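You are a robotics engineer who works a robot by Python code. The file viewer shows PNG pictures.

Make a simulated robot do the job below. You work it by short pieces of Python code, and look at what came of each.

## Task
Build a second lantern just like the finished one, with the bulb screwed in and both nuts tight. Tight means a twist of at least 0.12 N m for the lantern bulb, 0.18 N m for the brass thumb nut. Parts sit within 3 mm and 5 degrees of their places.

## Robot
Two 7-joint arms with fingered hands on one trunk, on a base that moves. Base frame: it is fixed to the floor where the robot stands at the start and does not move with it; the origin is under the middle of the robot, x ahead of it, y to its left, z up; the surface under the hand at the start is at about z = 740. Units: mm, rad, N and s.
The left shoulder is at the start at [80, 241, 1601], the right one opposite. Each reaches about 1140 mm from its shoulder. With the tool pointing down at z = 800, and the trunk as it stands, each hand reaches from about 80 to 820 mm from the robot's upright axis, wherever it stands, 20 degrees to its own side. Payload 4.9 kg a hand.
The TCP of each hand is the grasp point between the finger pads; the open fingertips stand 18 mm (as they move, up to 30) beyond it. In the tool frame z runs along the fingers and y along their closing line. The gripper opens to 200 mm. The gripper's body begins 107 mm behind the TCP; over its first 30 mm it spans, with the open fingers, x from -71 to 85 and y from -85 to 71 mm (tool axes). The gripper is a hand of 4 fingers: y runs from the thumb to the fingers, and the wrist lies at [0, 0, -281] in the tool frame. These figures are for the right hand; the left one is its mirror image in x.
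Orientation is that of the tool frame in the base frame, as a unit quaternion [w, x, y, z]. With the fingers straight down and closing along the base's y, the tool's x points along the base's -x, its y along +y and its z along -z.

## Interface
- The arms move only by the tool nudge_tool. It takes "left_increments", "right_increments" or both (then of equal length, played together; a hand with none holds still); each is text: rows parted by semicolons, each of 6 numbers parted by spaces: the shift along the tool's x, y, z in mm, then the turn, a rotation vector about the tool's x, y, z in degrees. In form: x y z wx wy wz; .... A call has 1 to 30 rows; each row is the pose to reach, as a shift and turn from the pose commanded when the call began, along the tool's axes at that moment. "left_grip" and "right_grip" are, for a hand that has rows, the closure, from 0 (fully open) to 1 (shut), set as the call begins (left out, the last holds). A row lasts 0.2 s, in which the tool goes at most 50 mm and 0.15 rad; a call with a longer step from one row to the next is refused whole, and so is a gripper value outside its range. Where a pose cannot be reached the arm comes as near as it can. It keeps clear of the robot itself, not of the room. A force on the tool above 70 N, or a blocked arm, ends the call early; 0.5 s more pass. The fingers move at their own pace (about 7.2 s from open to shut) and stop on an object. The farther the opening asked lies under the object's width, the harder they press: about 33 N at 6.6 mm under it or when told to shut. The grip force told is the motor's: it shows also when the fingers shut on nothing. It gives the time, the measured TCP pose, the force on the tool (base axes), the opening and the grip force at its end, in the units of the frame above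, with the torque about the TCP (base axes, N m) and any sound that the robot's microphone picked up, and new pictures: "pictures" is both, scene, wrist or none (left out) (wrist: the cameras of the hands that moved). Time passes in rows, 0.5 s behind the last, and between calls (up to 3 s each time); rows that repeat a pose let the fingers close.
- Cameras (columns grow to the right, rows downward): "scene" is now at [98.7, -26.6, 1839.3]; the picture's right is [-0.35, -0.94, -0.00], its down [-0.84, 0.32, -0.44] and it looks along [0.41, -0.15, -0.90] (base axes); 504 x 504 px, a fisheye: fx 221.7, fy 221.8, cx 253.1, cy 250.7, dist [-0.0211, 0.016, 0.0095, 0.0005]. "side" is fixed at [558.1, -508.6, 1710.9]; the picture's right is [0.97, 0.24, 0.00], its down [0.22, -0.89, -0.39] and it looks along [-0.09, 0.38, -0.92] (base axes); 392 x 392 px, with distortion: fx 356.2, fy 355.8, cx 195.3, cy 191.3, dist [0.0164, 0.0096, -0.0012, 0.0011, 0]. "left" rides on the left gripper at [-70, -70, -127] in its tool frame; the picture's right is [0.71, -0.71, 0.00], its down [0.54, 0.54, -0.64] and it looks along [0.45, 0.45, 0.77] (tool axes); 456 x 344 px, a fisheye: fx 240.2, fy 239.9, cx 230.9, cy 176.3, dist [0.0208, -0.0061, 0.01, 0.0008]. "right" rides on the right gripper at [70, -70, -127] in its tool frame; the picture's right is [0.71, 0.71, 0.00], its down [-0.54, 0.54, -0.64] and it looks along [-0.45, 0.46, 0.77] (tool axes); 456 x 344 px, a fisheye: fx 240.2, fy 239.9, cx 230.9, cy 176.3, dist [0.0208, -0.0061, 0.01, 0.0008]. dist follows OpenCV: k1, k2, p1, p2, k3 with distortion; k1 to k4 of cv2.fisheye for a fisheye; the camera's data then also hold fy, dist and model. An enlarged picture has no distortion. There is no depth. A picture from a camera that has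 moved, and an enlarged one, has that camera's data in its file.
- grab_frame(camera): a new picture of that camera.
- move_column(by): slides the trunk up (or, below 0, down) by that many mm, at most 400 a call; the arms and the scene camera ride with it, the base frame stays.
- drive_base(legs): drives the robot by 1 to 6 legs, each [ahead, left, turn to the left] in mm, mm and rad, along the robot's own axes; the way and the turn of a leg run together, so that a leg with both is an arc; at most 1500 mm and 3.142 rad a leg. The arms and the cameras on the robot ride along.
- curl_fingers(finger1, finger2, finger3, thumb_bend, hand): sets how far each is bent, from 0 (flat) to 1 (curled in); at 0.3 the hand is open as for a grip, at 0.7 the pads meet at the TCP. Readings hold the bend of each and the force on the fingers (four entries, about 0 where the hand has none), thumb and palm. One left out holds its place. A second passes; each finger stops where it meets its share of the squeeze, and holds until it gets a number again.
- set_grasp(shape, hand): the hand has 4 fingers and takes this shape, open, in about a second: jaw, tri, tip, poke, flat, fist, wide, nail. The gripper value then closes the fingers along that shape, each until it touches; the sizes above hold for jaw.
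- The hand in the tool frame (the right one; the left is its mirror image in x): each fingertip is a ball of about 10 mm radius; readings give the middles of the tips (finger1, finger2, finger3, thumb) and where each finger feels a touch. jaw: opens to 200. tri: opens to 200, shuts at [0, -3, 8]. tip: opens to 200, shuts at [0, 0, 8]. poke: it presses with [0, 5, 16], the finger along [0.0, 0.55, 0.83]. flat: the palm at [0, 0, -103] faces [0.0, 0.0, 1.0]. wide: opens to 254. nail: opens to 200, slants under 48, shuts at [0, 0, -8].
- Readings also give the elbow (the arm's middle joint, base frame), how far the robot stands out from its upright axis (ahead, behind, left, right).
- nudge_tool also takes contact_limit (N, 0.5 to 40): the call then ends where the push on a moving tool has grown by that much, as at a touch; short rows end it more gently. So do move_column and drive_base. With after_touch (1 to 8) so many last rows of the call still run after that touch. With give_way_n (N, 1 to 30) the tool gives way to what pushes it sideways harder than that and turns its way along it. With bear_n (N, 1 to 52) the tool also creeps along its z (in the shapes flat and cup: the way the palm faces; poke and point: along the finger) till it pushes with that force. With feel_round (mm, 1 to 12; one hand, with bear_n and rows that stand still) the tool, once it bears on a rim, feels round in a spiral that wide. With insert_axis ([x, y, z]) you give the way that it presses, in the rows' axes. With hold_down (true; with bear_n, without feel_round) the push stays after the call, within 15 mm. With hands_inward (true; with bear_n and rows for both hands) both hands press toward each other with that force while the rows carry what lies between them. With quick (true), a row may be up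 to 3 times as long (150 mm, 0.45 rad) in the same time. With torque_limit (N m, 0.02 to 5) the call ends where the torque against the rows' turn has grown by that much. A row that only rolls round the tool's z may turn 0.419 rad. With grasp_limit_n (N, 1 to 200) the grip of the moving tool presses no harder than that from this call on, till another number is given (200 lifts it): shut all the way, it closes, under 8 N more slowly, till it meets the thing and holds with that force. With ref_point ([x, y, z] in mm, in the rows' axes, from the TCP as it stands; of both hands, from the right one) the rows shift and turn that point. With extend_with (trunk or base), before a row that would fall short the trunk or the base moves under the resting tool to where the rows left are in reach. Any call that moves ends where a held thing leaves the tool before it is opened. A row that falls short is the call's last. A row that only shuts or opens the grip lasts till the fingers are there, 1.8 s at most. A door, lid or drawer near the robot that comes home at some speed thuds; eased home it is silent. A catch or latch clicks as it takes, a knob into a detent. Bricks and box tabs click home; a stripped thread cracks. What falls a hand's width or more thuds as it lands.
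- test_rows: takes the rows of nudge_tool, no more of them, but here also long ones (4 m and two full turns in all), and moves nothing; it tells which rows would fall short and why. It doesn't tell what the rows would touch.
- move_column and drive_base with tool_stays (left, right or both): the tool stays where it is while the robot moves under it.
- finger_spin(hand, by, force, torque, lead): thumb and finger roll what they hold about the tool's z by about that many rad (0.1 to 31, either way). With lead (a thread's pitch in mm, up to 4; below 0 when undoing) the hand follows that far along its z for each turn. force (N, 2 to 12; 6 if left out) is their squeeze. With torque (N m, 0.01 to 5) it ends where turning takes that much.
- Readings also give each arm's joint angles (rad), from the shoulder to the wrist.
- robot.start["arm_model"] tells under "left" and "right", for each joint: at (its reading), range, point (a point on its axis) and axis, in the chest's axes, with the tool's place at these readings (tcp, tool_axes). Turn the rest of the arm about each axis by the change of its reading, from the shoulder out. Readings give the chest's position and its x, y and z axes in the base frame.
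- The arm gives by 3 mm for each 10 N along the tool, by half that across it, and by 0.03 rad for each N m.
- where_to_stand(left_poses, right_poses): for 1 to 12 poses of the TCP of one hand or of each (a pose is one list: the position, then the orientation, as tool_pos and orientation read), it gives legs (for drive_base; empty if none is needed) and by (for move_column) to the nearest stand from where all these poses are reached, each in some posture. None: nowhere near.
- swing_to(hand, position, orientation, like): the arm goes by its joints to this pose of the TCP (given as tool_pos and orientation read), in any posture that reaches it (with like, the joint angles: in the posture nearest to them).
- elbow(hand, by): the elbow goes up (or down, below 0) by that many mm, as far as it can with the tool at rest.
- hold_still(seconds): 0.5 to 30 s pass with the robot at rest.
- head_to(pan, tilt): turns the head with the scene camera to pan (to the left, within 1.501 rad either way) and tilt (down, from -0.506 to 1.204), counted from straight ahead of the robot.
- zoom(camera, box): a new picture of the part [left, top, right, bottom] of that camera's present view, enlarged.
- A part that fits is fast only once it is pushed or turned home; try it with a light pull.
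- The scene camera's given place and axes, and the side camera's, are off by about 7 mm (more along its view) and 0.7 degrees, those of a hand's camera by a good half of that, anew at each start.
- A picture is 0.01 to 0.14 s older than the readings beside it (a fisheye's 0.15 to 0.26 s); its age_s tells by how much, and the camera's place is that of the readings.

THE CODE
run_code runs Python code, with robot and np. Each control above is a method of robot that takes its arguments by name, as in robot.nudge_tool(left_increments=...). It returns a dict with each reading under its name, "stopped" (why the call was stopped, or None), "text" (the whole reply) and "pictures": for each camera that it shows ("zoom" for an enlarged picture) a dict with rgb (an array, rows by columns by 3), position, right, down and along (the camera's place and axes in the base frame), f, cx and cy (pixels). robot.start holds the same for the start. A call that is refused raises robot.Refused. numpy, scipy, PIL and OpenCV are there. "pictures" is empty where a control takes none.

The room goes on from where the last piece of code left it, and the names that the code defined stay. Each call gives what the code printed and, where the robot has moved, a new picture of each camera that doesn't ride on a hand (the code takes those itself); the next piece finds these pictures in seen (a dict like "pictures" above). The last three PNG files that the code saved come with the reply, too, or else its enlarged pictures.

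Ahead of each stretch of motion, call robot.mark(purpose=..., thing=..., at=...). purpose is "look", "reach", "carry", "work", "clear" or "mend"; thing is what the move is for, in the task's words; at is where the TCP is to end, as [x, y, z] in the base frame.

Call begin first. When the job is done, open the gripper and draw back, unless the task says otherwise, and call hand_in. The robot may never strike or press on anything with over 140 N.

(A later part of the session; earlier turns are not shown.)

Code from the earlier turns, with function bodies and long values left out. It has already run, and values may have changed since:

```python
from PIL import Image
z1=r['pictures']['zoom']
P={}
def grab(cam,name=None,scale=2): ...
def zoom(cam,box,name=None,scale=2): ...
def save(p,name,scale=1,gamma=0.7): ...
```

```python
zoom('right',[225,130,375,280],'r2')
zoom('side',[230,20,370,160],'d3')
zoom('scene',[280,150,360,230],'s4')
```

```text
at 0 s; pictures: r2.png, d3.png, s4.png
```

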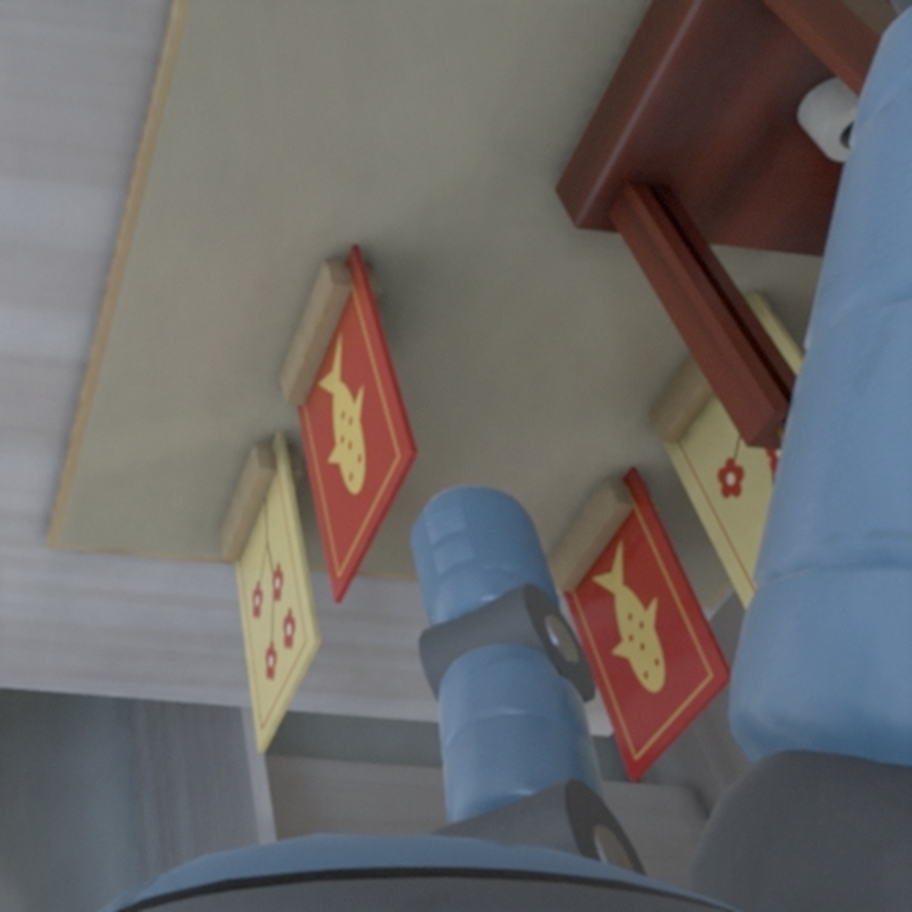

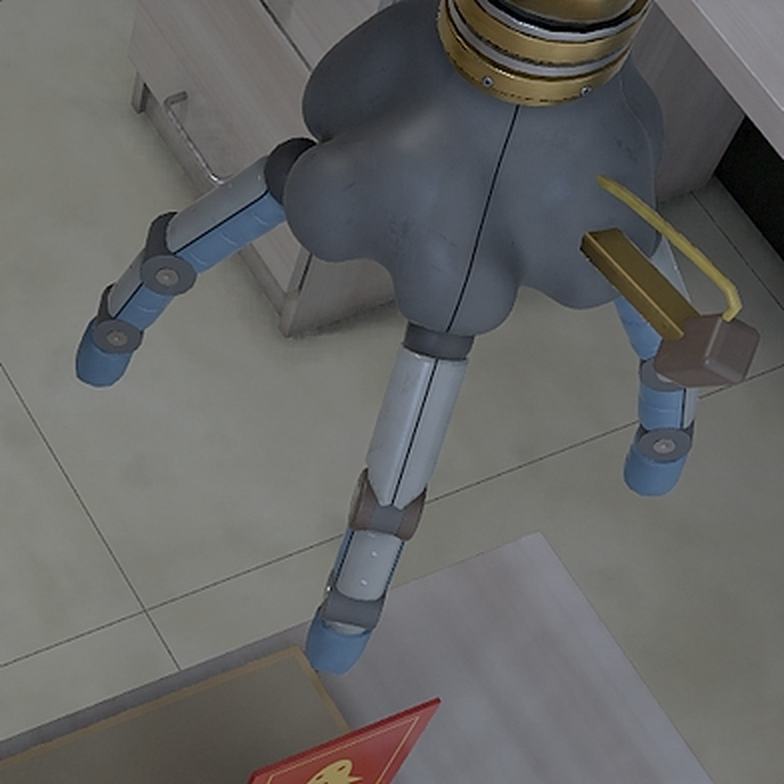

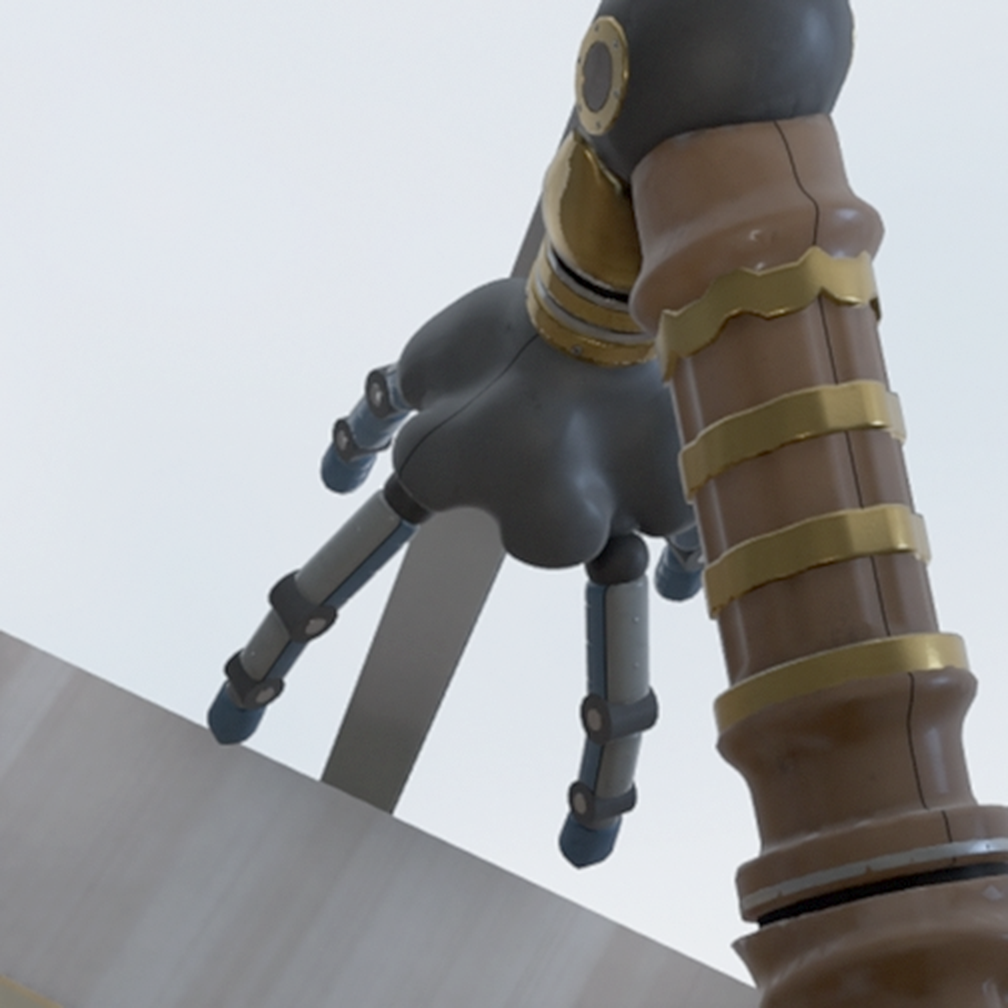

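```python
from scipy.spatial.transform import Rotation as Rot
from scipy.optimize import least_squares
np.set_printoptions(precision=2,suppress=True,linewidth=160)
CAM={'s':'scene','d':'side','l':'left','r':'right'}
corr={c:np.zeros(6) for c in CAM.values()}
def q2R(q): return Rot.from_quat([q[1],q[2],q[3],q[0]]).as_matrix()
def R2q(R):
    q=Rot.from_matrix(R).as_quat(); return [float(q[3]),float(q[0]),float(q[1]),float(q[2])]
def campose(n,c=None):
    p=P[n]; c=corr[CAM[n[0]]] if c is None else c
    R=np.array([p['right'],p['down'],p['along']]).T
    U,_,Vt=np.linalg.svd(R); R=U@Vt
    return np.array(p['position'])+R@c[:3], R@Rot.from_rotvec(c[3:]).as_matrix()
def proj(n,X,c=None):
    p=P[n]; t,R=campose(n,c); x=(np.atleast_2d(X)-t)@R
    if p.get('model')=='fisheye':
        r=np.hypot(x[:,0],x[:,1]); th=np.arctan2(r,x[:,2]); k=p['dist']
        td=th*(1+k[0]*th**2+k[1]*th**4+k[2]*th**6+k[3]*th**8)
        u=np.c_[p['f']*td*x[:,0]/r+p['cx'],p['fy']*td*x[:,1]/r+p['cy']]
    else: u=np.c_[p['f']*x[:,0]/x[:,2]+p['cx'],p['f']*x[:,1]/x[:,2]+p['cy']]
    return (u*2+0.5).squeeze()
def ray(n,uv):
    p=P[n]; t,R=campose(n); u=(np.array(uv,float)-0.5)/2
    if p.get('model')=='fisheye':
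        a=np.array([(u[0]-p['cx'])/p['f'],(u[1]-p['cy'])/p['fy']]); td=np.linalg.norm(a); th=td; k=p['dist']
        for i in range(20): th=td/(1+k[0]*th**2+k[1]*th**4+k[2]*th**6+k[3]*th**8)
        d=np.r_[a/td*np.sin(th),np.cos(th)]
    else: d=np.array([(u[0]-p['cx'])/p['f'],(u[1]-p['cy'])/p['f'],1])
    d=R@d; return t,d/np.linalg.norm(d)
def atz(n,uv,z):
    t,d=ray(n,uv); return t+d*(z-t[2])/d[2]
def tri(obs):
    A=np.zeros((3,3)); b=np.zeros(3)
    for n,uv in obs.items():
        t,d=ray(n,uv); M=np.eye(3)-np.outer(d,d); A+=M; b+=M@t
    return np.linalg.solve(A,b)
OBS={
'NL':{'s1':(291,373),'d0':(444,105),'s2':(676,757)},
'FL':{'s1':(445,170),'d0':(595,433),'l1':(571,509),'s2':(828,556)},
'FR':{'s1':(696,288),'d0':(253,560),'l1':(878,555)},
'NR':{'s1':(545,534),'d0':(116,258),'l1':(534,843)},
'sock':{'s1':(482,464),'d0':(351,465),'l1':(357,684)},
'nut1':{'s1':(86,593),'d0':(509,86),'l1':(81,836),'l2':(583,628)},
'nut2':{'s1':(244,662),'d0':(340,179),'l1':(169,836),'l2':(738,628)},
'bulb':{'s1':(747,784),'d2':(224,96),'s3':(234,692),'r1':(642,696)},
'hFL':{'s3':(404,287),'d2':(510,619),'l1':(776,309),'r1':(98,655)},
'hFR':{'s3':(623,387),'r1':(177,398)},
'hNL':{'s3':(310,478),'d2':(400,388)},
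'hNR':{'s3':(534,586),'d2':(169,505),'l1':(718,612),'r1':(407,419)},
'cFL':{'s3':(378,225),'d2':(588,643),'r1':(44,696),'l1':(793,215)},
'cFR':{'s3':(691,369),'r1':(146,320)},
'cNL':{'s3':(238,502),'d2':(428,315),'l1':(498,644)},
'cNR':{'s3':(562,658),'d2':(95,481),'r1':(491,354),'l1':(708,661)},
'knob':{'s3':(487,394),'d2':(325,547)},
'AL':{'s2':(352,605),'d1':(253,182),'l2':(494,455)},
'AR':{'s2':(554,721),'d1':(59,258)},
'BL':{'s2':(101,460),'d1':(493,86),'r2':(636,779),'l2':(73,389)},
'BR':{'s2':(293,569),'d1':(308,158),'r2':(727,679),'l2':(399,437)},
'CL':{'s2':(621,259),'d1':(471,561),'r2':(339,601)},
'CR':{'s2':(815,359),'d1':(268,647),'r2':(413,454),'l1':(575,16)},
'DL':{'s2':(378,132),'d1':(725,449),'r2':(262,752)},
'DR':{'s2':(563,229),'d1':(533,529),'r2':(317,644)},
'mFL':{'s2':(501,132),'d1':(773,714),'r2':(47,546)},
'mNL':{'d1':(357,32),'l2':(65,624)},
}
S=robot.start
def tips(S,h): return np.array(S[h+'_tool_pos'])+np.array(S[h+'_fingertips'])@q2R(S[h+'_orientation']).T
lt=tips(S,'left'); rt=tips(S,'right')
KNOWN=[('d3',(101,362),lt[2],5),('d3',(334,648),lt[3],5),('d3',(652,470),lt[0],5),('s4',(231,721),rt[1],5),('s4',(585,842),rt[0],5),('s4',(343,471),rt[2],5),('s4',(678,580),rt[3],5),('s2',(314,308),lt[3],5),('s2',(86,666),lt[2],5)]
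PRI=[]
def BA(show=True):
    global X
    names=list(OBS); cams=list(corr)
    x0=np.r_[np.concatenate([corr[c] for c in cams]),np.concatenate([tri(OBS[k]) for k in names])]
    def res(x):
        C={c:x[6*i:6*i+6] for i,c in enumerate(cams)}; Y=x[24:].reshape(-1,3); r=[]
        for c in cams:
            s=1 if c in('scene','side') else 0.55
            r+=list(C[c][:3]/(np.array([4,4,6])*s))+list(C[c][3:]/(np.radians(0.45)*s))
        byimg={}
        for i,k in enumerate(names):
            for n,uv in OBS[k].items(): byimg.setdefault(n,[]).append((Y[i],uv,1.3))
        for n,uv,Xk,s in KNOWN: byimg.setdefault(n,[]).append((Xk,uv,s))
        for n,l in byimg.items():
            e=(np.atleast_2d(proj(n,np.array([a[0] for a in l]),C[CAM[n[0]]]))-np.array([a[1] for a in l]))/np.array([a[2] for a in l])[:,None]
            r+=list(e.ravel())
        D=dict(zip(names,Y))
        for f in PRI: r+=list(np.atleast_1d(f(D)))
        return np.array(r)
    s=least_squares(res,x0,x_scale='jac')
    for i,c in enumerate(cams): corr[c]=s.x[6*i:6*i+6]
    X=dict(zip(names,s.x[24:].reshape(-1,3)))
    if show:
        print('rms',np.sqrt(np.mean(s.fun**2)))
        for c in cams: print(c,corr[c][:3],np.degrees(corr[c][3:]))
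        for k in names: print(k,X[k],{n:np.round(proj(n,X[k])-uv,1).tolist() for n,uv in OBS[k].items()})
        for n,uv,Xk,s_ in KNOWN: print(n,proj(n,Xk)-uv)
def level(keys,s=0.4): return lambda D:(np.array([D[k][2] for k in keys])-np.mean([D[k][2] for k in keys]))/s
PRI=[level(['AL','AR','BL','BR','CL','CR','DL','DR']),level(['hFL','hFR','hNL','hNR','cFL','cFR','cNL','cNR']),level(['mFL','mNL']),level(['nut1','nut2']),level(['NL','FR']),level(['NR','FL'])]
BA()
print('finished roof centre ~',atz('s0',(385,485),880), atz('s0',(343,428),880))
```

```text
rms 0.7384126245662374
scene [ 2.12 -4.95 -3.11] [-0.17 -0.58  0.15]
side [1.51 6.5  2.  ] [0.   0.31 0.24]
left [-0.93  2.57  1.12] [-0.21 -0.12  0.3 ]
right [ 0.38  1.86 -1.45] [-0.08 -0.1  -0.39]
NL [ 500.89 -143.87  936.32] {'s1': [-0.2, -0.8], 'd0': [-0.2, -0.3], 's2': [0.4, 0.4]}
FL [ 568.02 -231.27  920.84] {'s1': [-0.7, 0.5], 'd0': [0.7, 0.0], 'l1': [-0.1, -0.4], 's2': [1.0, 1.0]}
FR [ 480.5  -298.21  936.48] {'s1': [-0.2, -1.7], 'd0': [-0.3, 1.2], 'l1': [-0.3, 1.4]}
NR [ 413.97 -210.77  920.52] {'s1': [-0.6, -0.4], 'd0': [-0.5, -0.4], 'l1': [0.5, -0.4]}
sock [ 490.77 -220.75  805.24] {'s1': [0.2, 0.3], 'd0': [0.2, -0.2], 'l1': [0.1, -0.3]}
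nut1 [509.94 -49.1  765.95] {'s1': [-0.2, -0.3], 'd0': [0.6, 1.1], 'l1': [0.3, 1.4], 'l2': [0.2, 0.9]}
nut2 [ 457.38 -101.52  766.06] {'s1': [-0.5, 0.1], 'd0': [0.1, 1.1], 'l1': [-0.1, 1.0], 'l2': [0.1, 0.3]}
bulb [ 321.02 -262.56  832.18] {'s1': [1.3, 0.2], 'd2': [0.3, 0.8], 's3': [2.0, 2.7], 'r1': [-0.7, 4.5]}
hFL [ 490.26 -434.69  759.63] {'s3': [0.2, 0.1], 'd2': [-0.2, -0.8], 'l1': [-0.3, -0.4], 'r1': [-0.8, -0.6]}
hFR [ 408.17 -506.95  759.62] {'s3': [-1.2, -0.0], 'r1': [-0.3, -0.9]}
hNL [ 418.07 -352.36  759.56] {'s3': [-0.2, 0.1], 'd2': [-0.1, 0.2]}
hNR [ 335.45 -424.17  759.55] {'s3': [-0.9, 0.9], 'd2': [0.1, -0.6], 'l1': [1.0, 0.0], 'r1': [-0.8, -0.5]}
cFL [ 524.42 -436.85  759.69] {'s3': [-0.7, 0.3], 'd2': [-1.1, 0.5], 'r1': [-1.5, 0.5], 'l1': [-0.1, 0.2]}
cFR [ 405.61 -540.92  759.51] {'s3': [-1.5, -0.8], 'r1': [0.2, -1.2]}
cNL [ 420.   -317.7   759.45] {'s3': [0.8, -2.5], 'd2': [-2.2, -1.2], 'l1': [-1.6, -0.7]}
cNR [ 301.34 -421.62  759.3 ] {'s3': [0.9, 0.0], 'd2': [1.1, -1.5], 'r1': [0.2, -0.1], 'l1': [1.0, -0.1]}
knob [ 413.36 -429.43  804.92] {'s3': [0.2, 0.1], 'd2': [0.2, -0.1]}
AL [636.51 -50.15 880.65] {'s2': [-0.6, -0.4], 'd1': [-0.4, -0.7], 'l2': [0.6, -0.3]}
AR [ 557.18 -110.6   880.88] {'s2': [0.2, 0.8], 'd1': [0.8, 0.2]}
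BL [739.42  28.18 880.62] {'s2': [0.3, -0.3], 'd1': [0.2, -0.7], 'r2': [-0.9, 0.8], 'l2': [0.6, 0.4]}
BR [661.21 -32.3  880.8 ] {'s2': [-0.8, -0.9], 'd1': [3.1, 1.5], 'r2': [3.3, -2.3], 'l2': [0.3, 0.0]}
CL [ 757.48 -209.16  880.69] {'s2': [0.6, 0.3], 'd1': [-0.8, -0.9], 'r2': [-1.2, 1.1]}
CR [ 679.33 -268.68  881.01] {'s2': [-0.7, 1.1], 'd1': [0.3, 2.3], 'r2': [1.4, 0.2], 'l1': [-0.6, -0.4]}
DL [ 860.4  -130.7   880.78] {'s2': [1.2, 0.0], 'd1': [0.3, -1.9], 'r2': [-0.8, -0.5]}
DR [ 782.11 -189.76  880.97] {'s2': [-2.0, -0.7], 'd1': [-0.3, 2.1], 'r2': [1.2, -1.0]}
mFL [ 940.57 -202.73  750.44] {'s2': [1.7, 0.5], 'd1': [0.8, -1.2], 'r2': [-0.2, 0.7]}
mNL [687.93 129.35 750.68] {'d1': [-3.0, -0.7], 'l2': [-1.9, -1.7]}
d3 [2.38 0.01]
d3 [ 2.53 -3.62]
d3 [-5.33 -1.7 ]
s4 [ 3.65 -1.81]
s4 [-1.26 -3.18]
s4 [2.66 2.32]
s4 [-0.77 -1.47]
s2 [-3.01 -1.03]
s2 [ 1.15 -1.01]
finished roof centre ~ [ 320.44 -831.74  880.  ] [ 384.42 -831.42  880.  ]
at 0 s; pictures: none, as the robot has not moved
```

```python
P['sA']=z1; P['sF']=robot.start['pictures']['scene']
def lframe():
    global C0,U,V,yaw0
    C0=np.mean([X[k] for k in('NL','NR','FL','FR')],0); C0[2]=0
    u=(X['NL']-X['NR']+X['FL']-X['FR']); v=(X['FL']-X['NL']+X['FR']-X['NR'])
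    yaw0=(np.arctan2(u[1],u[0])+np.arctan2(v[1],v[0])+np.pi/2)/2
    U=np.array([np.cos(yaw0),np.sin(yaw0),0]); V=np.array([np.sin(yaw0),-np.cos(yaw0),0])
lframe()
def L(p): d=np.array(p)-C0; return np.array([d@U,d@V,d[2]])
def W(u,v,z): return C0+u*U+v*V+np.array([0,0,z])
print(C0,np.degrees(yaw0))
for k in X: print(k,L(X[k]))
for n,uv,z in [('s0',(0,311),748),('s0',(165,390),748),('sA',(150,57),748),('l2',(0,637),748),('l2',(800,742),748),('s0',(328,400),920),('s0',(415,430),920),('s0',(343,428),922),('s0',(385,485),925),('s0',(275,799),770)]:
    print(n,uv,atz(n,uv,z),L(atz(n,uv,z)))
for nm,o in {'baseFRtop':{'s1':(717,436),'d0':(238,763)},'baseNRtop':{'s1':(541,715),'d0':(75,382)},'postFLouter':{'s1':(438,151),'d0':(634,451),'l1':(557,475)},'postFRouter':{'s1':(720,303),'d0':(238,622),'l1':(840,537)},'postNRouter':{'d0':(80,249),'l1':(553,827)}}.items():
    p=tri(o); print(nm,L(p),{n:proj(n,p)-uv for n,uv in o.items()})
zoom('scene',[150,0,450,300],'s5')
zoom('side',[105,196,155,246],'d4')
zoom('scene',[264,270,304,310],'s6')
```

```text
[ 490.85 -221.03    0.  ] 37.44692285193476
NL [ 54.89 -55.15 936.32]
FL [ 55.04  55.05 920.84]
FR [-55.14  54.99 936.48]
NR [-54.79 -54.89 920.52]
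sock [  0.11  -0.27 805.24]
nut1 [ 119.69 -124.89  765.95]
nut2 [  46.09 -115.23  766.06]
bulb [-160.08  -70.29  832.18]
hFL [-130.37  169.27  759.63]
hFR [-239.48  176.73  759.62]
hNL [-137.63   60.01  759.56]
hNR [-246.89   66.79  759.55]
cFL [-104.57  191.76  759.69]
cFR [-262.17  202.14  759.51]
cNL [-115.02   33.67  759.45]
cNR [-272.42   44.03  759.3 ]
knob [-188.23  118.34  804.92]
AL [219.54 -47.1  880.65]
AR [119.8  -47.34 880.88]
BL [348.87 -46.71 880.62]
BR [250.01 -46.25 880.8 ]
CL [218.9  152.69 880.69]
CR [120.67 152.43 881.01]
DL [348.32 152.98 880.78]
DR [250.25 152.27 880.97]
mFL [368.17 258.92 750.44]
mNL [ 369.5  -158.34  750.68]
s0 (0, 311) [ 685.86 -672.78  748.  ] [-119.86  477.23  748.  ]
s0 (165, 390) [ 530.81 -790.17  748.  ] [-314.32  476.15  748.  ]
sA (150, 57) [1434.38  -66.89  748.  ] [842.81 451.32 748.  ]
l2 (0, 637) [705.8  158.31 748.  ] [ 401.3  -170.47  748.  ]
l2 (800, 742) [ 362.22 -102.34  748.  ] [ -29.95 -172.44  748.  ]
s0 (328, 400) [ 402.09 -802.74  920.  ] [-424.17  407.86  920.  ]
s0 (415, 430) [ 348.29 -856.77  920.  ] [-499.72  418.05  920.  ]
s0 (343, 428) [ 372.06 -796.49  922.  ] [-444.2   384.65  922.  ]
s0 (385, 485) [ 310.19 -794.31  925.  ] [-491.99  345.29  925.  ]
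s0 (275, 799) [ 113.46 -639.07  770.  ] [-553.79  102.43  770.  ]
baseFRtop [-73.61  73.13 781.11] {'s1': array([-0.67, -0.32]), 'd0': array([-0.83,  0.47])}
baseNRtop [-73.37 -74.13 783.11] {'s1': array([0.72, 0.37]), 'd0': array([ 0.82, -0.45])}
postFLouter [ 63.75  63.43 915.5 ] {'s1': array([-1.77, -0.05]), 'd0': array([-1.41,  1.14]), 'l1': array([ 1.32, -0.99])}
postFRouter [-63.81  63.79 915.06] {'s1': array([0.99, 1.41]), 'd0': array([ 1.33, -1.68]), 'l1': array([ 2.05, -1.89])}
postNRouter [-62.43 -53.9  920.05] {'d0': array([13.52, 21.21]), 'l1': array([-5.2 , 15.31])}
at 0 s; pictures: s5.png, d4.png, s6.png
```

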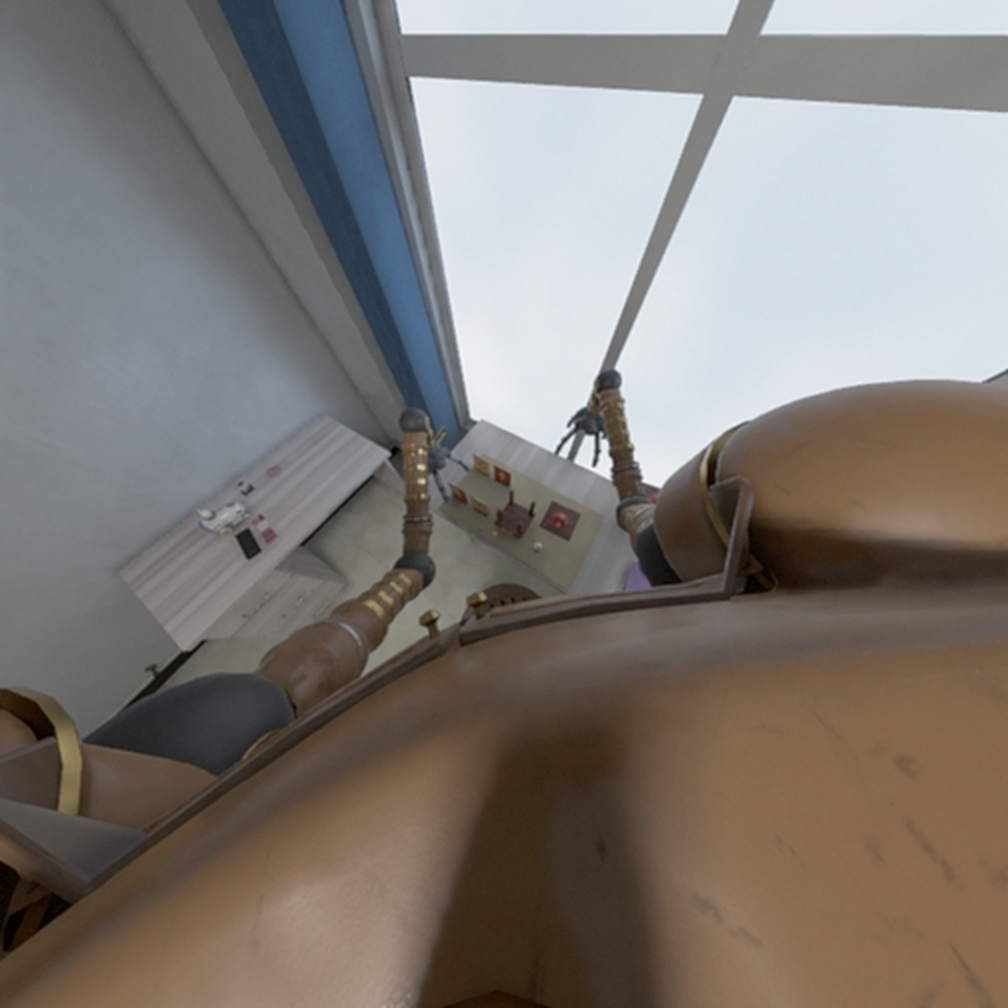

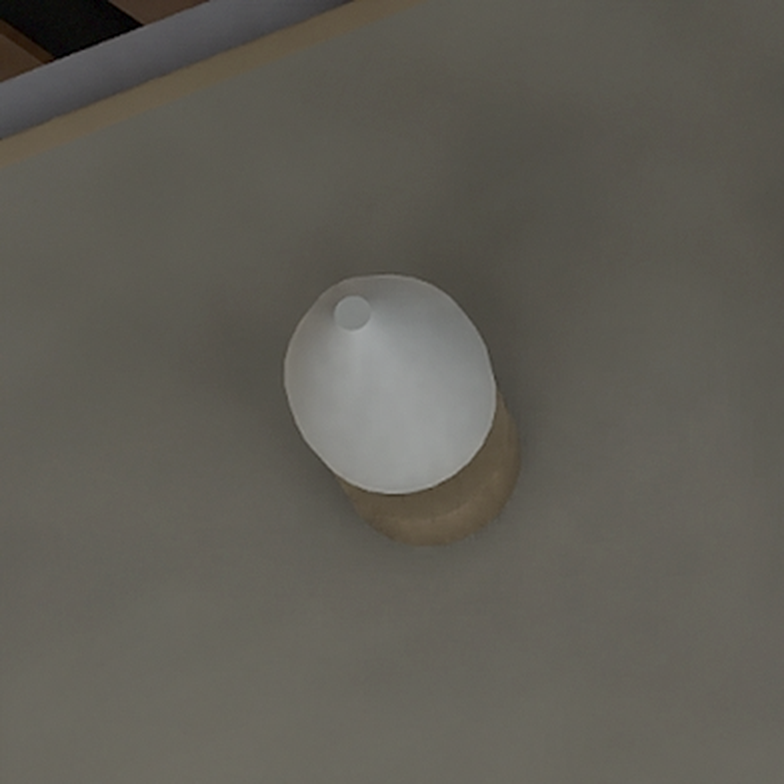

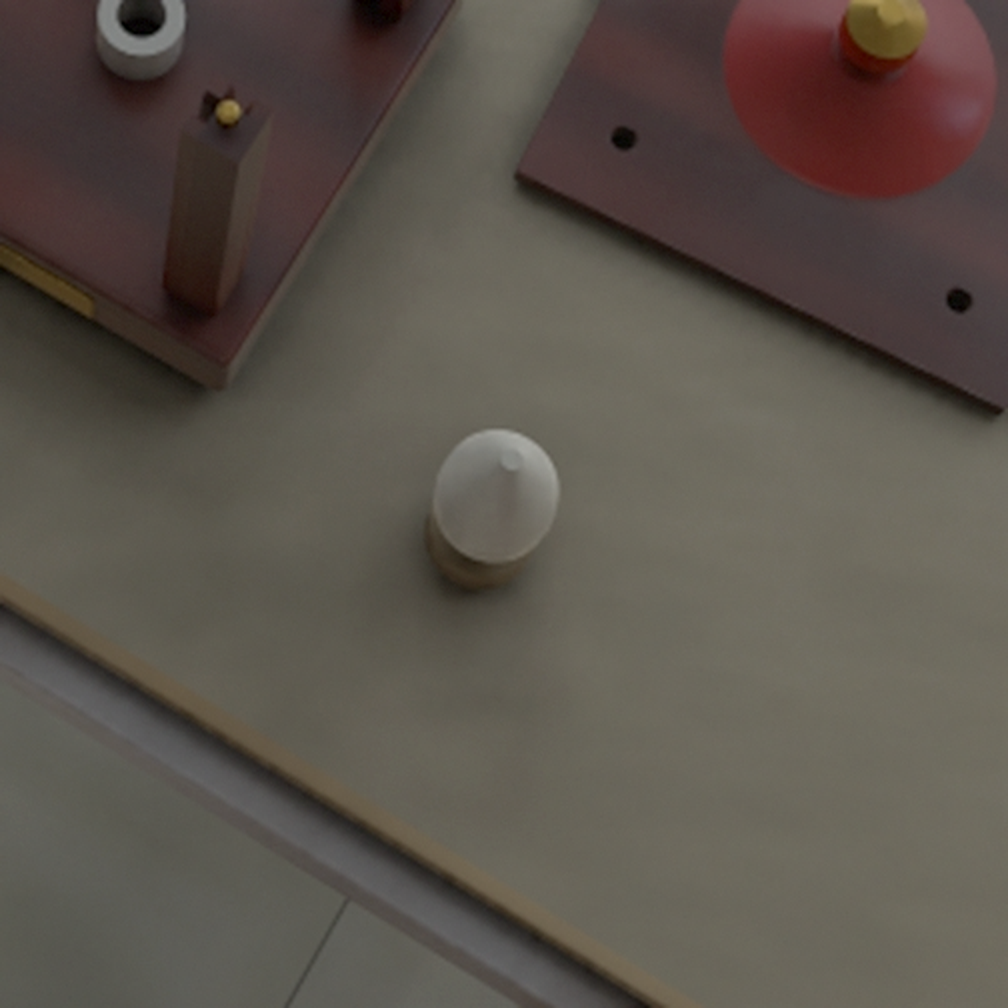

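```python
print('bulb widest',L(tri({'d4':(392,388),'s6':(495,499)})), 'tip',L(tri({'d4':(352,313),'s6':(511,460)})))
# window mullion (vertical line): intersect bearings
def b2(n,uv):
    t,d=ray(n,uv); return t[:2],d[:2]/np.linalg.norm(d[:2])
(t1,d1_),(t2,d2_)=b2('s4',(400,660)),b2('r0',(260,135))
s=np.linalg.solve(np.c_[d1_,-d2_],t2-t1); print('mullion',L(np.r_[t1+s[0]*d1_,0]), np.degrees(np.arctan2(d1_[1],d1_[0])),np.degrees(np.arctan2(d2_[1],d2_[0])))
Rdown=np.diag([-1.,1,-1])
def Rd(yaw): return Rot.from_euler('z',yaw).as_matrix()@Rdown
def pose(p,yaw): return [float(a) for a in p]+R2q(Rd(yaw))
PAN={k:(X[k+'L']+X[k+'R'])/2 for k in 'ABCD'}
lp=[pose(PAN[k]+[0,0,-5],yaw0) for k in 'ABCD']+[pose(PAN['D']+[0,0,170],yaw0),pose(W(0,55,1050),yaw0),pose(W(0,-55,1050),yaw0),pose(W(55,0,1050),yaw0+np.pi/2),pose(W(-55,0,1050),yaw0+np.pi/2),pose(X['nut1'],yaw0)]
rp=[pose(X['bulb'],yaw0-np.pi/2),pose(W(0,0,1020),yaw0-np.pi/2),pose(X['knob'],yaw0-np.pi/2)]
r=robot.where_to_stand(left_poses=lp,right_poses=rp); print(r['text'])
for b in range(-40,-95,-5):
    print(b,[np.round(proj('s0',[rr*np.cos(np.radians(b)),rr*np.sin(np.radians(b)),1045])).tolist() for rr in (710,820,930)])
```

```text
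bulb widest [-159.51  -70.12  792.32] tip [-159.41  -70.14  831.91]
mullion [-56.13 565.96   0.  ] -44.381320341559174 -17.684000685817093
legs: [[150.0, -75.0, 0.0], [0.0, 0.0, -0.262]]
by: -100.0
-40 [[-56.0, 311.0], [-26.0, 210.0], [1.0, 118.0]]
-45 [[19.0, 334.0], [56.0, 235.0], [91.0, 144.0]]
-50 [[93.0, 363.0], [139.0, 266.0], [181.0, 176.0]]
-55 [[167.0, 398.0], [222.0, 303.0], [273.0, 215.0]]
-60 [[241.0, 440.0], [305.0, 347.0], [364.0, 261.0]]
-65 [[314.0, 487.0], [388.0, 398.0], [457.0, 314.0]]
-70 [[387.0, 542.0], [471.0, 456.0], [550.0, 376.0]]
-75 [[459.0, 604.0], [554.0, 523.0], [644.0, 447.0]]
-80 [[529.0, 673.0], [636.0, 598.0], [738.0, 528.0]]
-85 [[599.0, 750.0], [718.0, 683.0], [832.0, 619.0]]
-90 [[666.0, 835.0], [799.0, 777.0], [927.0, 721.0]]
at 0 s; pictures: scene, side
```

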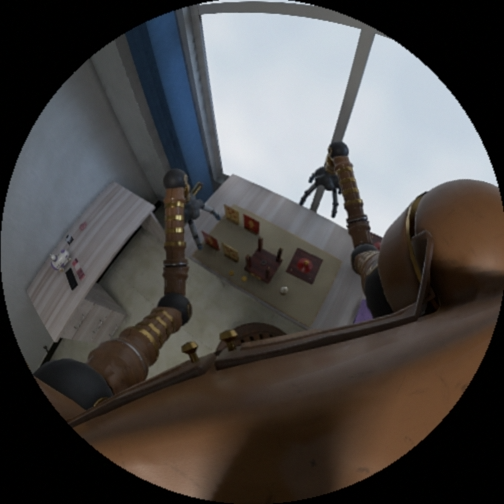

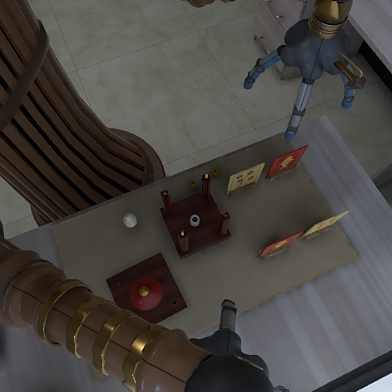

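```python
AM=robot.start['arm_model']
def rodr(a,t):
    K=np.array([[0,-a[2],a[1]],[a[2],0,-a[0]],[-a[1],a[0],0]]); return np.eye(3)+np.sin(t)*K+(1-np.cos(t))*K@K
def FK(h,q):
    m=AM[h]; R=np.eye(3); t=np.zeros(3); el=None
    for i in range(7):
        a=np.array(m['axis'][i]); a=a/np.linalg.norm(a); p=np.array(m['point'][i])
        if i==3: el=R@p+t
        Ri=rodr(a,q[i]-m['at'][i]); t=t+R@(p-Ri@p); R=R@Ri
    return R@np.array(m['tcp'])+t, R@np.array(m['tool_axes']).T, el
CH0=np.array(S['chest position']); CA0=np.array(S['chest axes']).T
print(CA0@FK('left',S['left_joint angles'])[0]+CH0, CA0@FK('right',S['right_joint angles'])[0]+CH0)
def IK(h,p,R,q0,head=0,dz=0,xy=(0,0)):
    Rz=Rot.from_euler('z',head).as_matrix(); A=Rz@CA0; c=Rz@CH0+[xy[0],xy[1],dz]
    pl=A.T@(np.array(p)-c); Rl=A.T@R; rg=np.array(AM[h]['range']); q0=np.clip(q0,rg[:,0]+.011,rg[:,1]-.011)
    def f(q):
        a,b,_=FK(h,q); return np.r_[a-pl,300*Rot.from_matrix(b@Rl.T).as_rotvec(),0.5*(q-q0)]
    s=least_squares(f,q0,bounds=(rg[:,0]+.01,rg[:,1]-.01)); return s.x,np.linalg.norm(s.fun[:6])
for head in (-0.6,):
  for dz in (0,-60):
    print(head,dz)
    for h,l in(('left',lp),('right',rp)):
        for ps in l:
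            q,e=IK(h,ps[:3],q2R(ps[3:]),np.array(S[h+'_joint angles']),head,dz); print(h,np.array(ps[:3]),q,round(e,1))
```

```text
[ 657.     46.43 1060.67] [ 598.78 -548.97 1067.22]
-0.6 0
left [596.84 -80.37 875.77] [-0.18  0.01  0.25  1.67 -0.   -1.68  2.76] 0.0
left [700.31  -2.06 875.71] [-0.06  0.16  0.41  1.5  -0.06 -1.65  2.47] 0.0
left [ 718.4  -238.92  875.85] [-0.23  0.48  0.31  1.05 -0.14 -1.51  2.79] 0.0
left [ 821.26 -160.23  875.87] [ 0.    0.63  0.29  0.8  -0.17 -1.41  2.61] 0.0
left [ 821.26 -160.23 1050.87] [-0.08  0.62  0.35  1.26 -0.21 -1.84  2.56] 0.0
left [ 524.29 -264.69 1050.  ] [-1.15  0.39  1.04  1.82 -0.37 -2.    2.8 ] 0.0
left [ 457.4  -177.36 1050.  ] [-1.72  0.48  1.72  2.11 -0.52 -1.97  2.58] 0.0
left [ 534.51 -187.59 1050.  ] [-0.74  1.82  2.56  2.03 -1.22 -0.6   2.99] 23.1
left [ 447.18 -254.47 1050.  ] [-0.97  1.82  2.56  2.09 -1.01 -0.64  2.99] 47.7
left [509.94 -49.1  765.95] [-0.13 -0.17  0.12  1.57  0.02 -1.41  2.83] 0.0
right [ 321.02 -262.56  832.18] [ 0.74 -0.33 -0.97  1.72 -0.27 -1.53 -1.04] 0.0
right [ 490.85 -221.03 1020.  ] [ 0.09  0.41 -0.95  1.68  0.35 -1.91 -0.31] 0.0
right [ 413.36 -429.43  804.92] [ 0.57  0.26 -1.04  1.32  0.22 -1.45 -0.82] 0.0
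-0.6 -60
left [596.84 -80.37 875.77] [-0.19  0.02  0.25  1.8  -0.   -1.82  2.76] 0.0
left [700.31  -2.06 875.71] [-0.07  0.17  0.42  1.64 -0.07 -1.79  2.46] 0.0
left [ 718.4  -238.92  875.85] [-0.26  0.47  0.33  1.21 -0.15 -1.66  2.77] 0.0
left [ 821.26 -160.23  875.87] [-0.04  0.6   0.32  1.01 -0.18 -1.58  2.59] 0.0
left [ 821.26 -160.23 1050.87] [-0.09  0.66  0.35  1.34 -0.23 -1.96  2.54] 0.0
left [ 524.29 -264.69 1050.  ] [-1.26  0.64  1.29  1.9  -0.68 -2.    2.53] 0.0
left [ 457.4  -177.36 1050.  ] [-1.59  0.67  1.66  2.19 -0.74 -2.    2.37] 0.0
left [ 534.51 -187.59 1050.  ] [-0.72  1.97  2.56  2.12 -1.3  -0.55  2.99] 27.0
left [ 447.18 -254.47 1050.  ] [-0.96  1.97  2.56  2.18 -1.08 -0.58  2.99] 48.9
left [509.94 -49.1  765.95] [-0.11 -0.19  0.1   1.74  0.02 -1.56  2.84] 0.0
right [ 321.02 -262.56  832.18] [ 0.72 -0.33 -0.98  1.86 -0.28 -1.67 -1.04] 0.0
right [ 490.85 -221.03 1020.  ] [ 0.14  0.52 -1.04  1.77  0.49 -2.   -0.19] 0.0
right [ 413.36 -429.43  804.92] [ 0.62  0.24 -1.05  1.49  0.21 -1.61 -0.83] 0.0
at 0 s; pictures: none, as the robot has not moved
```

```python
robot.mark(purpose='reach',thing='lantern parts on the table',at=[413,-706,1064])
r=robot.drive_base(legs=[[0,0,-0.3]]); S=r; print(r['text'])
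zoom('scene',[280,150,440,310],'s7')
grab('right','r3'); grab('left','l3')
```

```text
time_s: 1.8
left_tool_pos: [643.5, -156.3, 1058.6]
left_orientation: [-0.001, 0.15, 0.989, 0.0]
left_force: [1.3, -1.0, 0.0]
left_moment: [-0.01, -0.02, 0.04]
left_width: 200.0
left_finger_force: 0.0
left_shape: jaw
left_bend: [0.3, 0.3, 0.3, 0.3]
left_finger forces: [0.1, 0.1, 0.0, 0.0, 0.0, 0.1]
left_fingertips: [[-108.9, 0.5, 7.7], [-0.1, 109.7, 7.8], [110.5, -0.3, 7.4], [-0.2, -110.3, 7.8]]
left_joint angles: [-0.37, 0.412, 0.056, 1.59, -0.026, -1.998, 1.878]
left_elbow: [316.6, 71.0, 1205.5]
right_tool_pos: [411.7, -707.3, 1063.7]
right_orientation: [-0.001, 0.151, 0.989, 0.001]
right_force: [-0.6, 0.7, 0.4]
right_moment: [0.04, 0.03, 0.03]
right_width: 200.0
right_finger_force: 0.0
right_shape: jaw
right_bend: [0.3, 0.3, 0.3, 0.3]
right_finger forces: [0.1, 0.0, 0.0, 0.1, 0.0, 0.0]
right_fingertips: [[109.3, 0.4, 7.3], [-0.1, 109.3, 8.1], [-109.1, -0.4, 8.2], [-0.1, -109.9, 8.2]]
right_joint angles: [1.154, 0.541, -0.873, 1.614, 0.438, -1.946, -1.758]
right_elbow: [62.6, -501.9, 1232.1]
trunk travel left (down, up): [-619.0, 221.0]
robot x, y, heading: [0.8, 2.7, -0.304]
stands out: [782.0, 300.0, 338.0, 674.0]
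chest position: [5.1, -5.3, 1600.5]
chest axes: [[0.9547, -0.2977, -0.0038], [0.2977, 0.9547, 0.0023], [0.0029, -0.0033, 1.0]]
head pan, tilt: [-0.358, 1.115]
at 2 s; pictures: scene, side, s7.png, r3.png, l3.png
```

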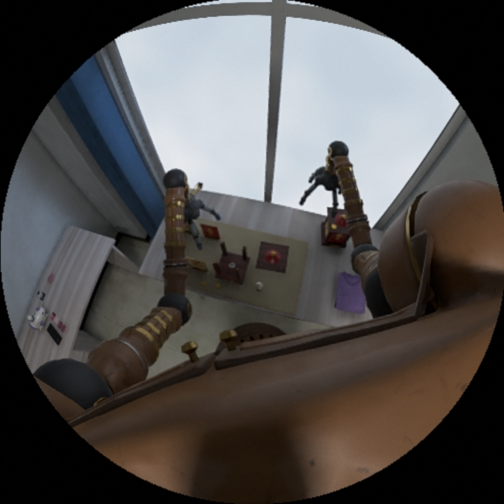

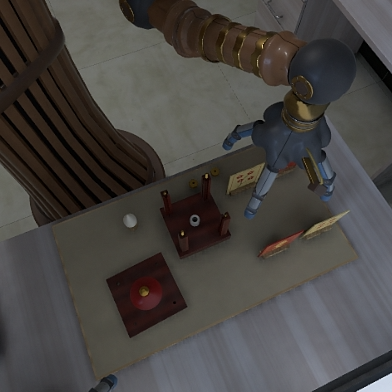

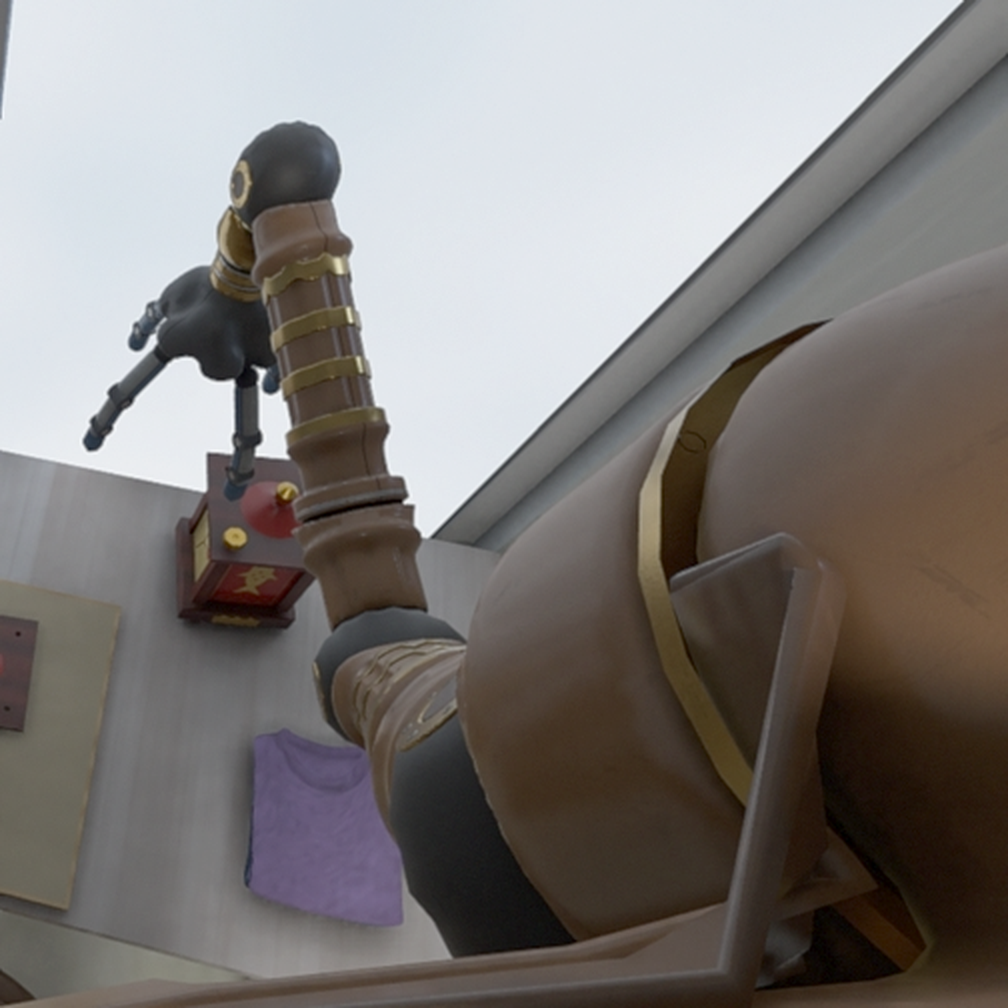

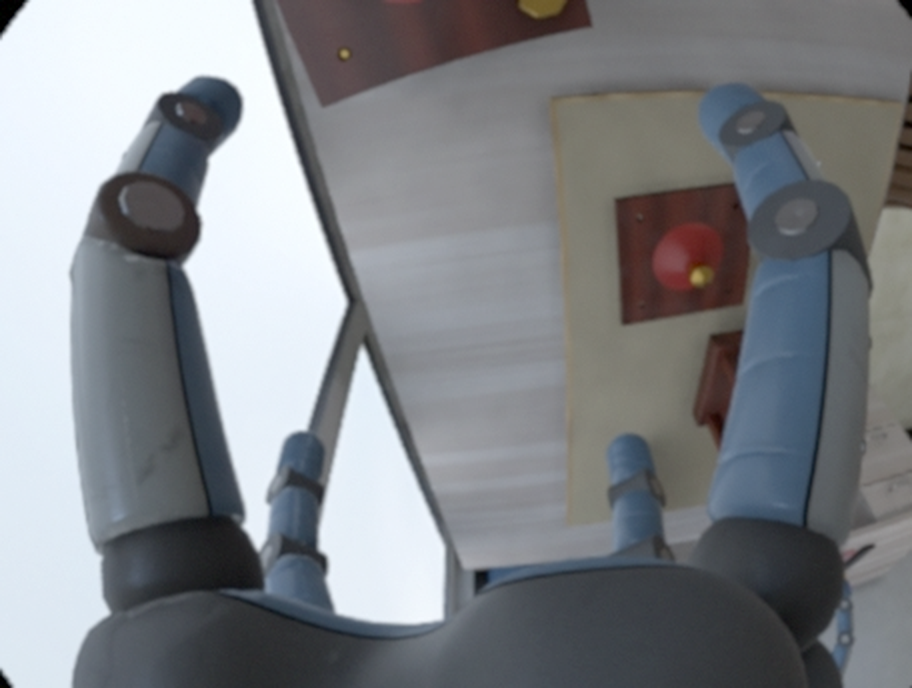

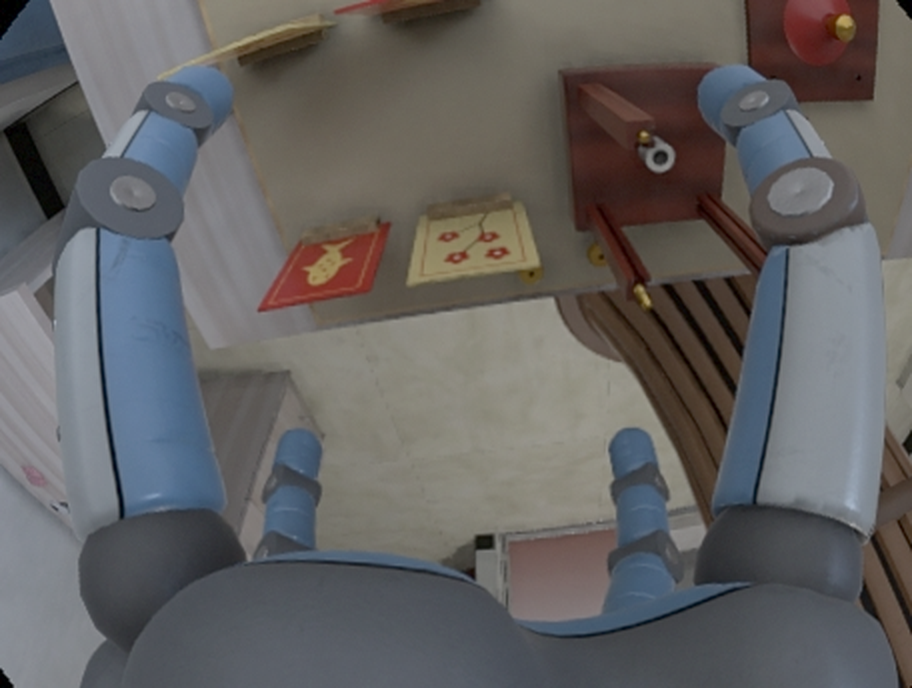

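```python
zoom('scene',[312,202,362,252],'s8')
zoom('left',[270,20,400,160],'l4')
zoom('left',[120,60,290,170],'l5')
```

```text
at 2 s; pictures: s8.png, l4.png, l5.png
```

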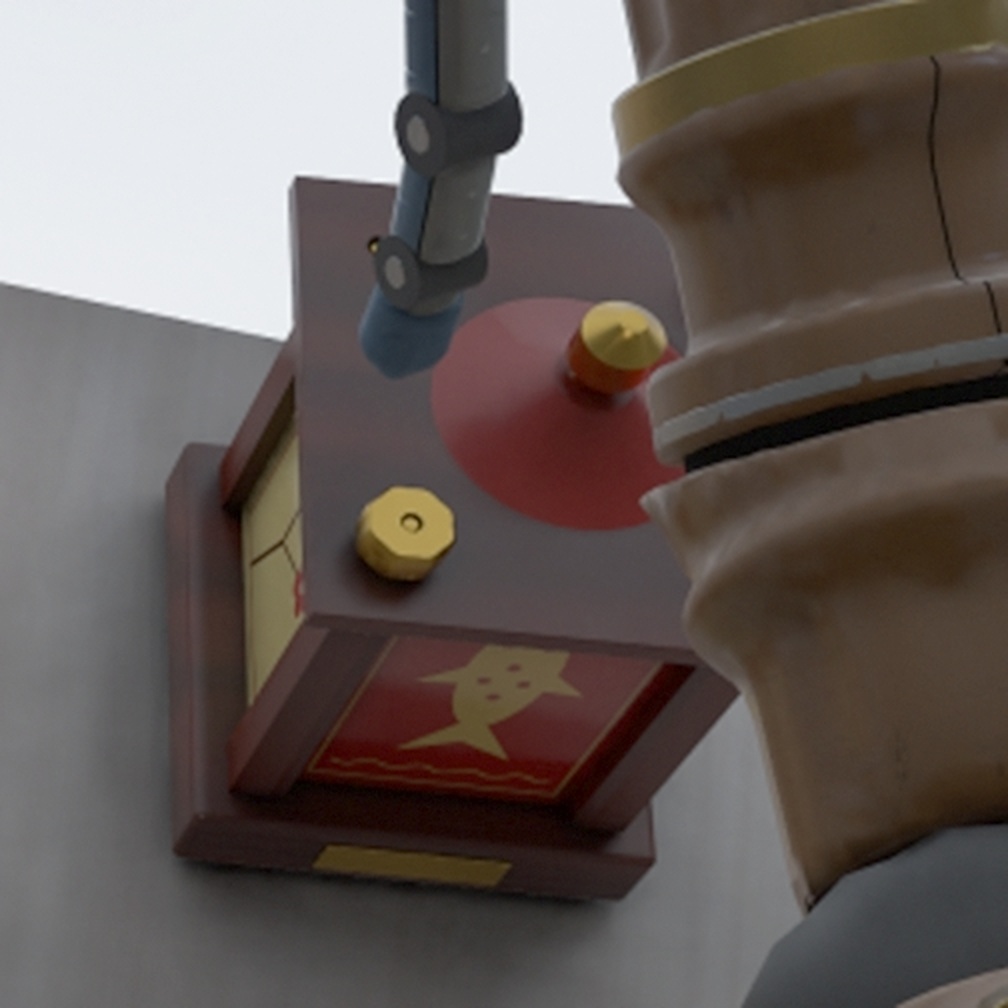

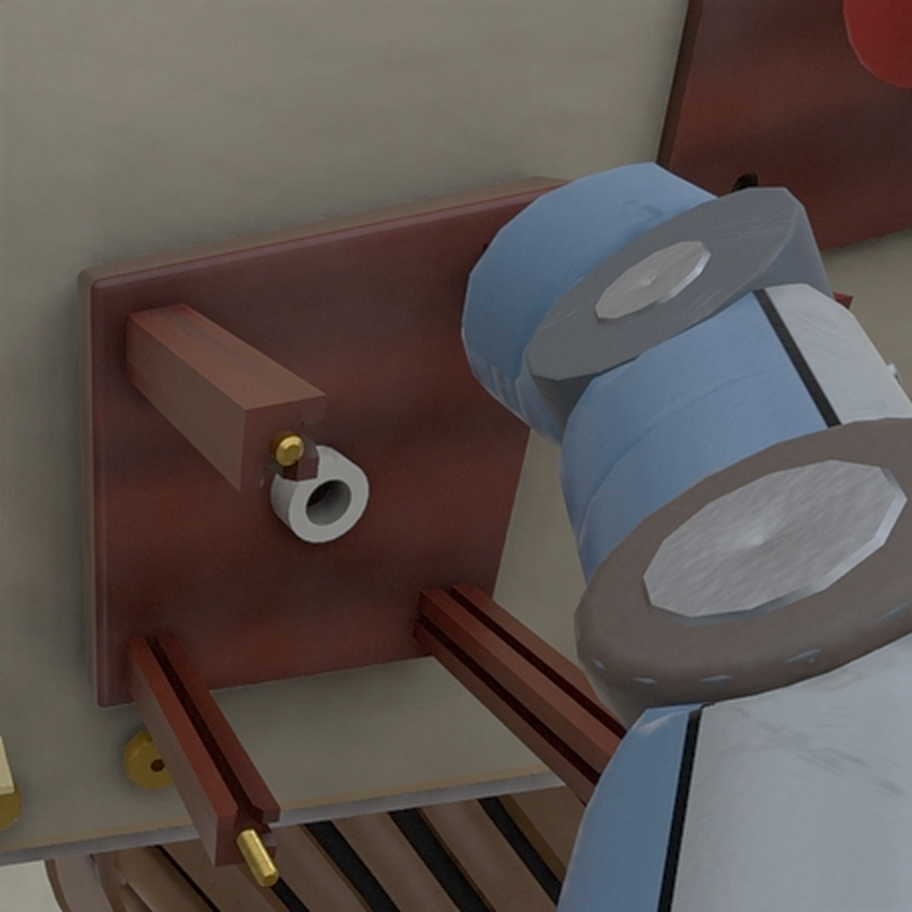

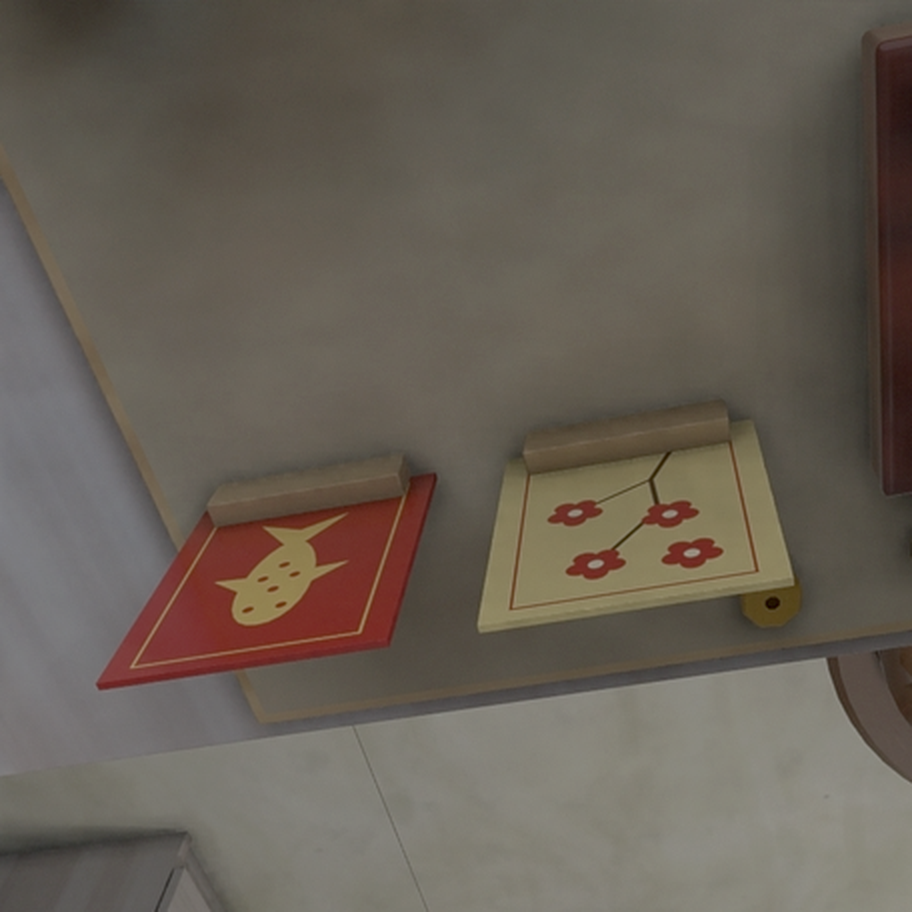

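```python
zoom('scene',[205,220,300,315],'s9')
zoom('right',[295,75,395,175],'r4')
zoom('left',[300,45,350,95],'l6')
```

```text
at 2 s; pictures: s9.png, r4.png, l6.png
```

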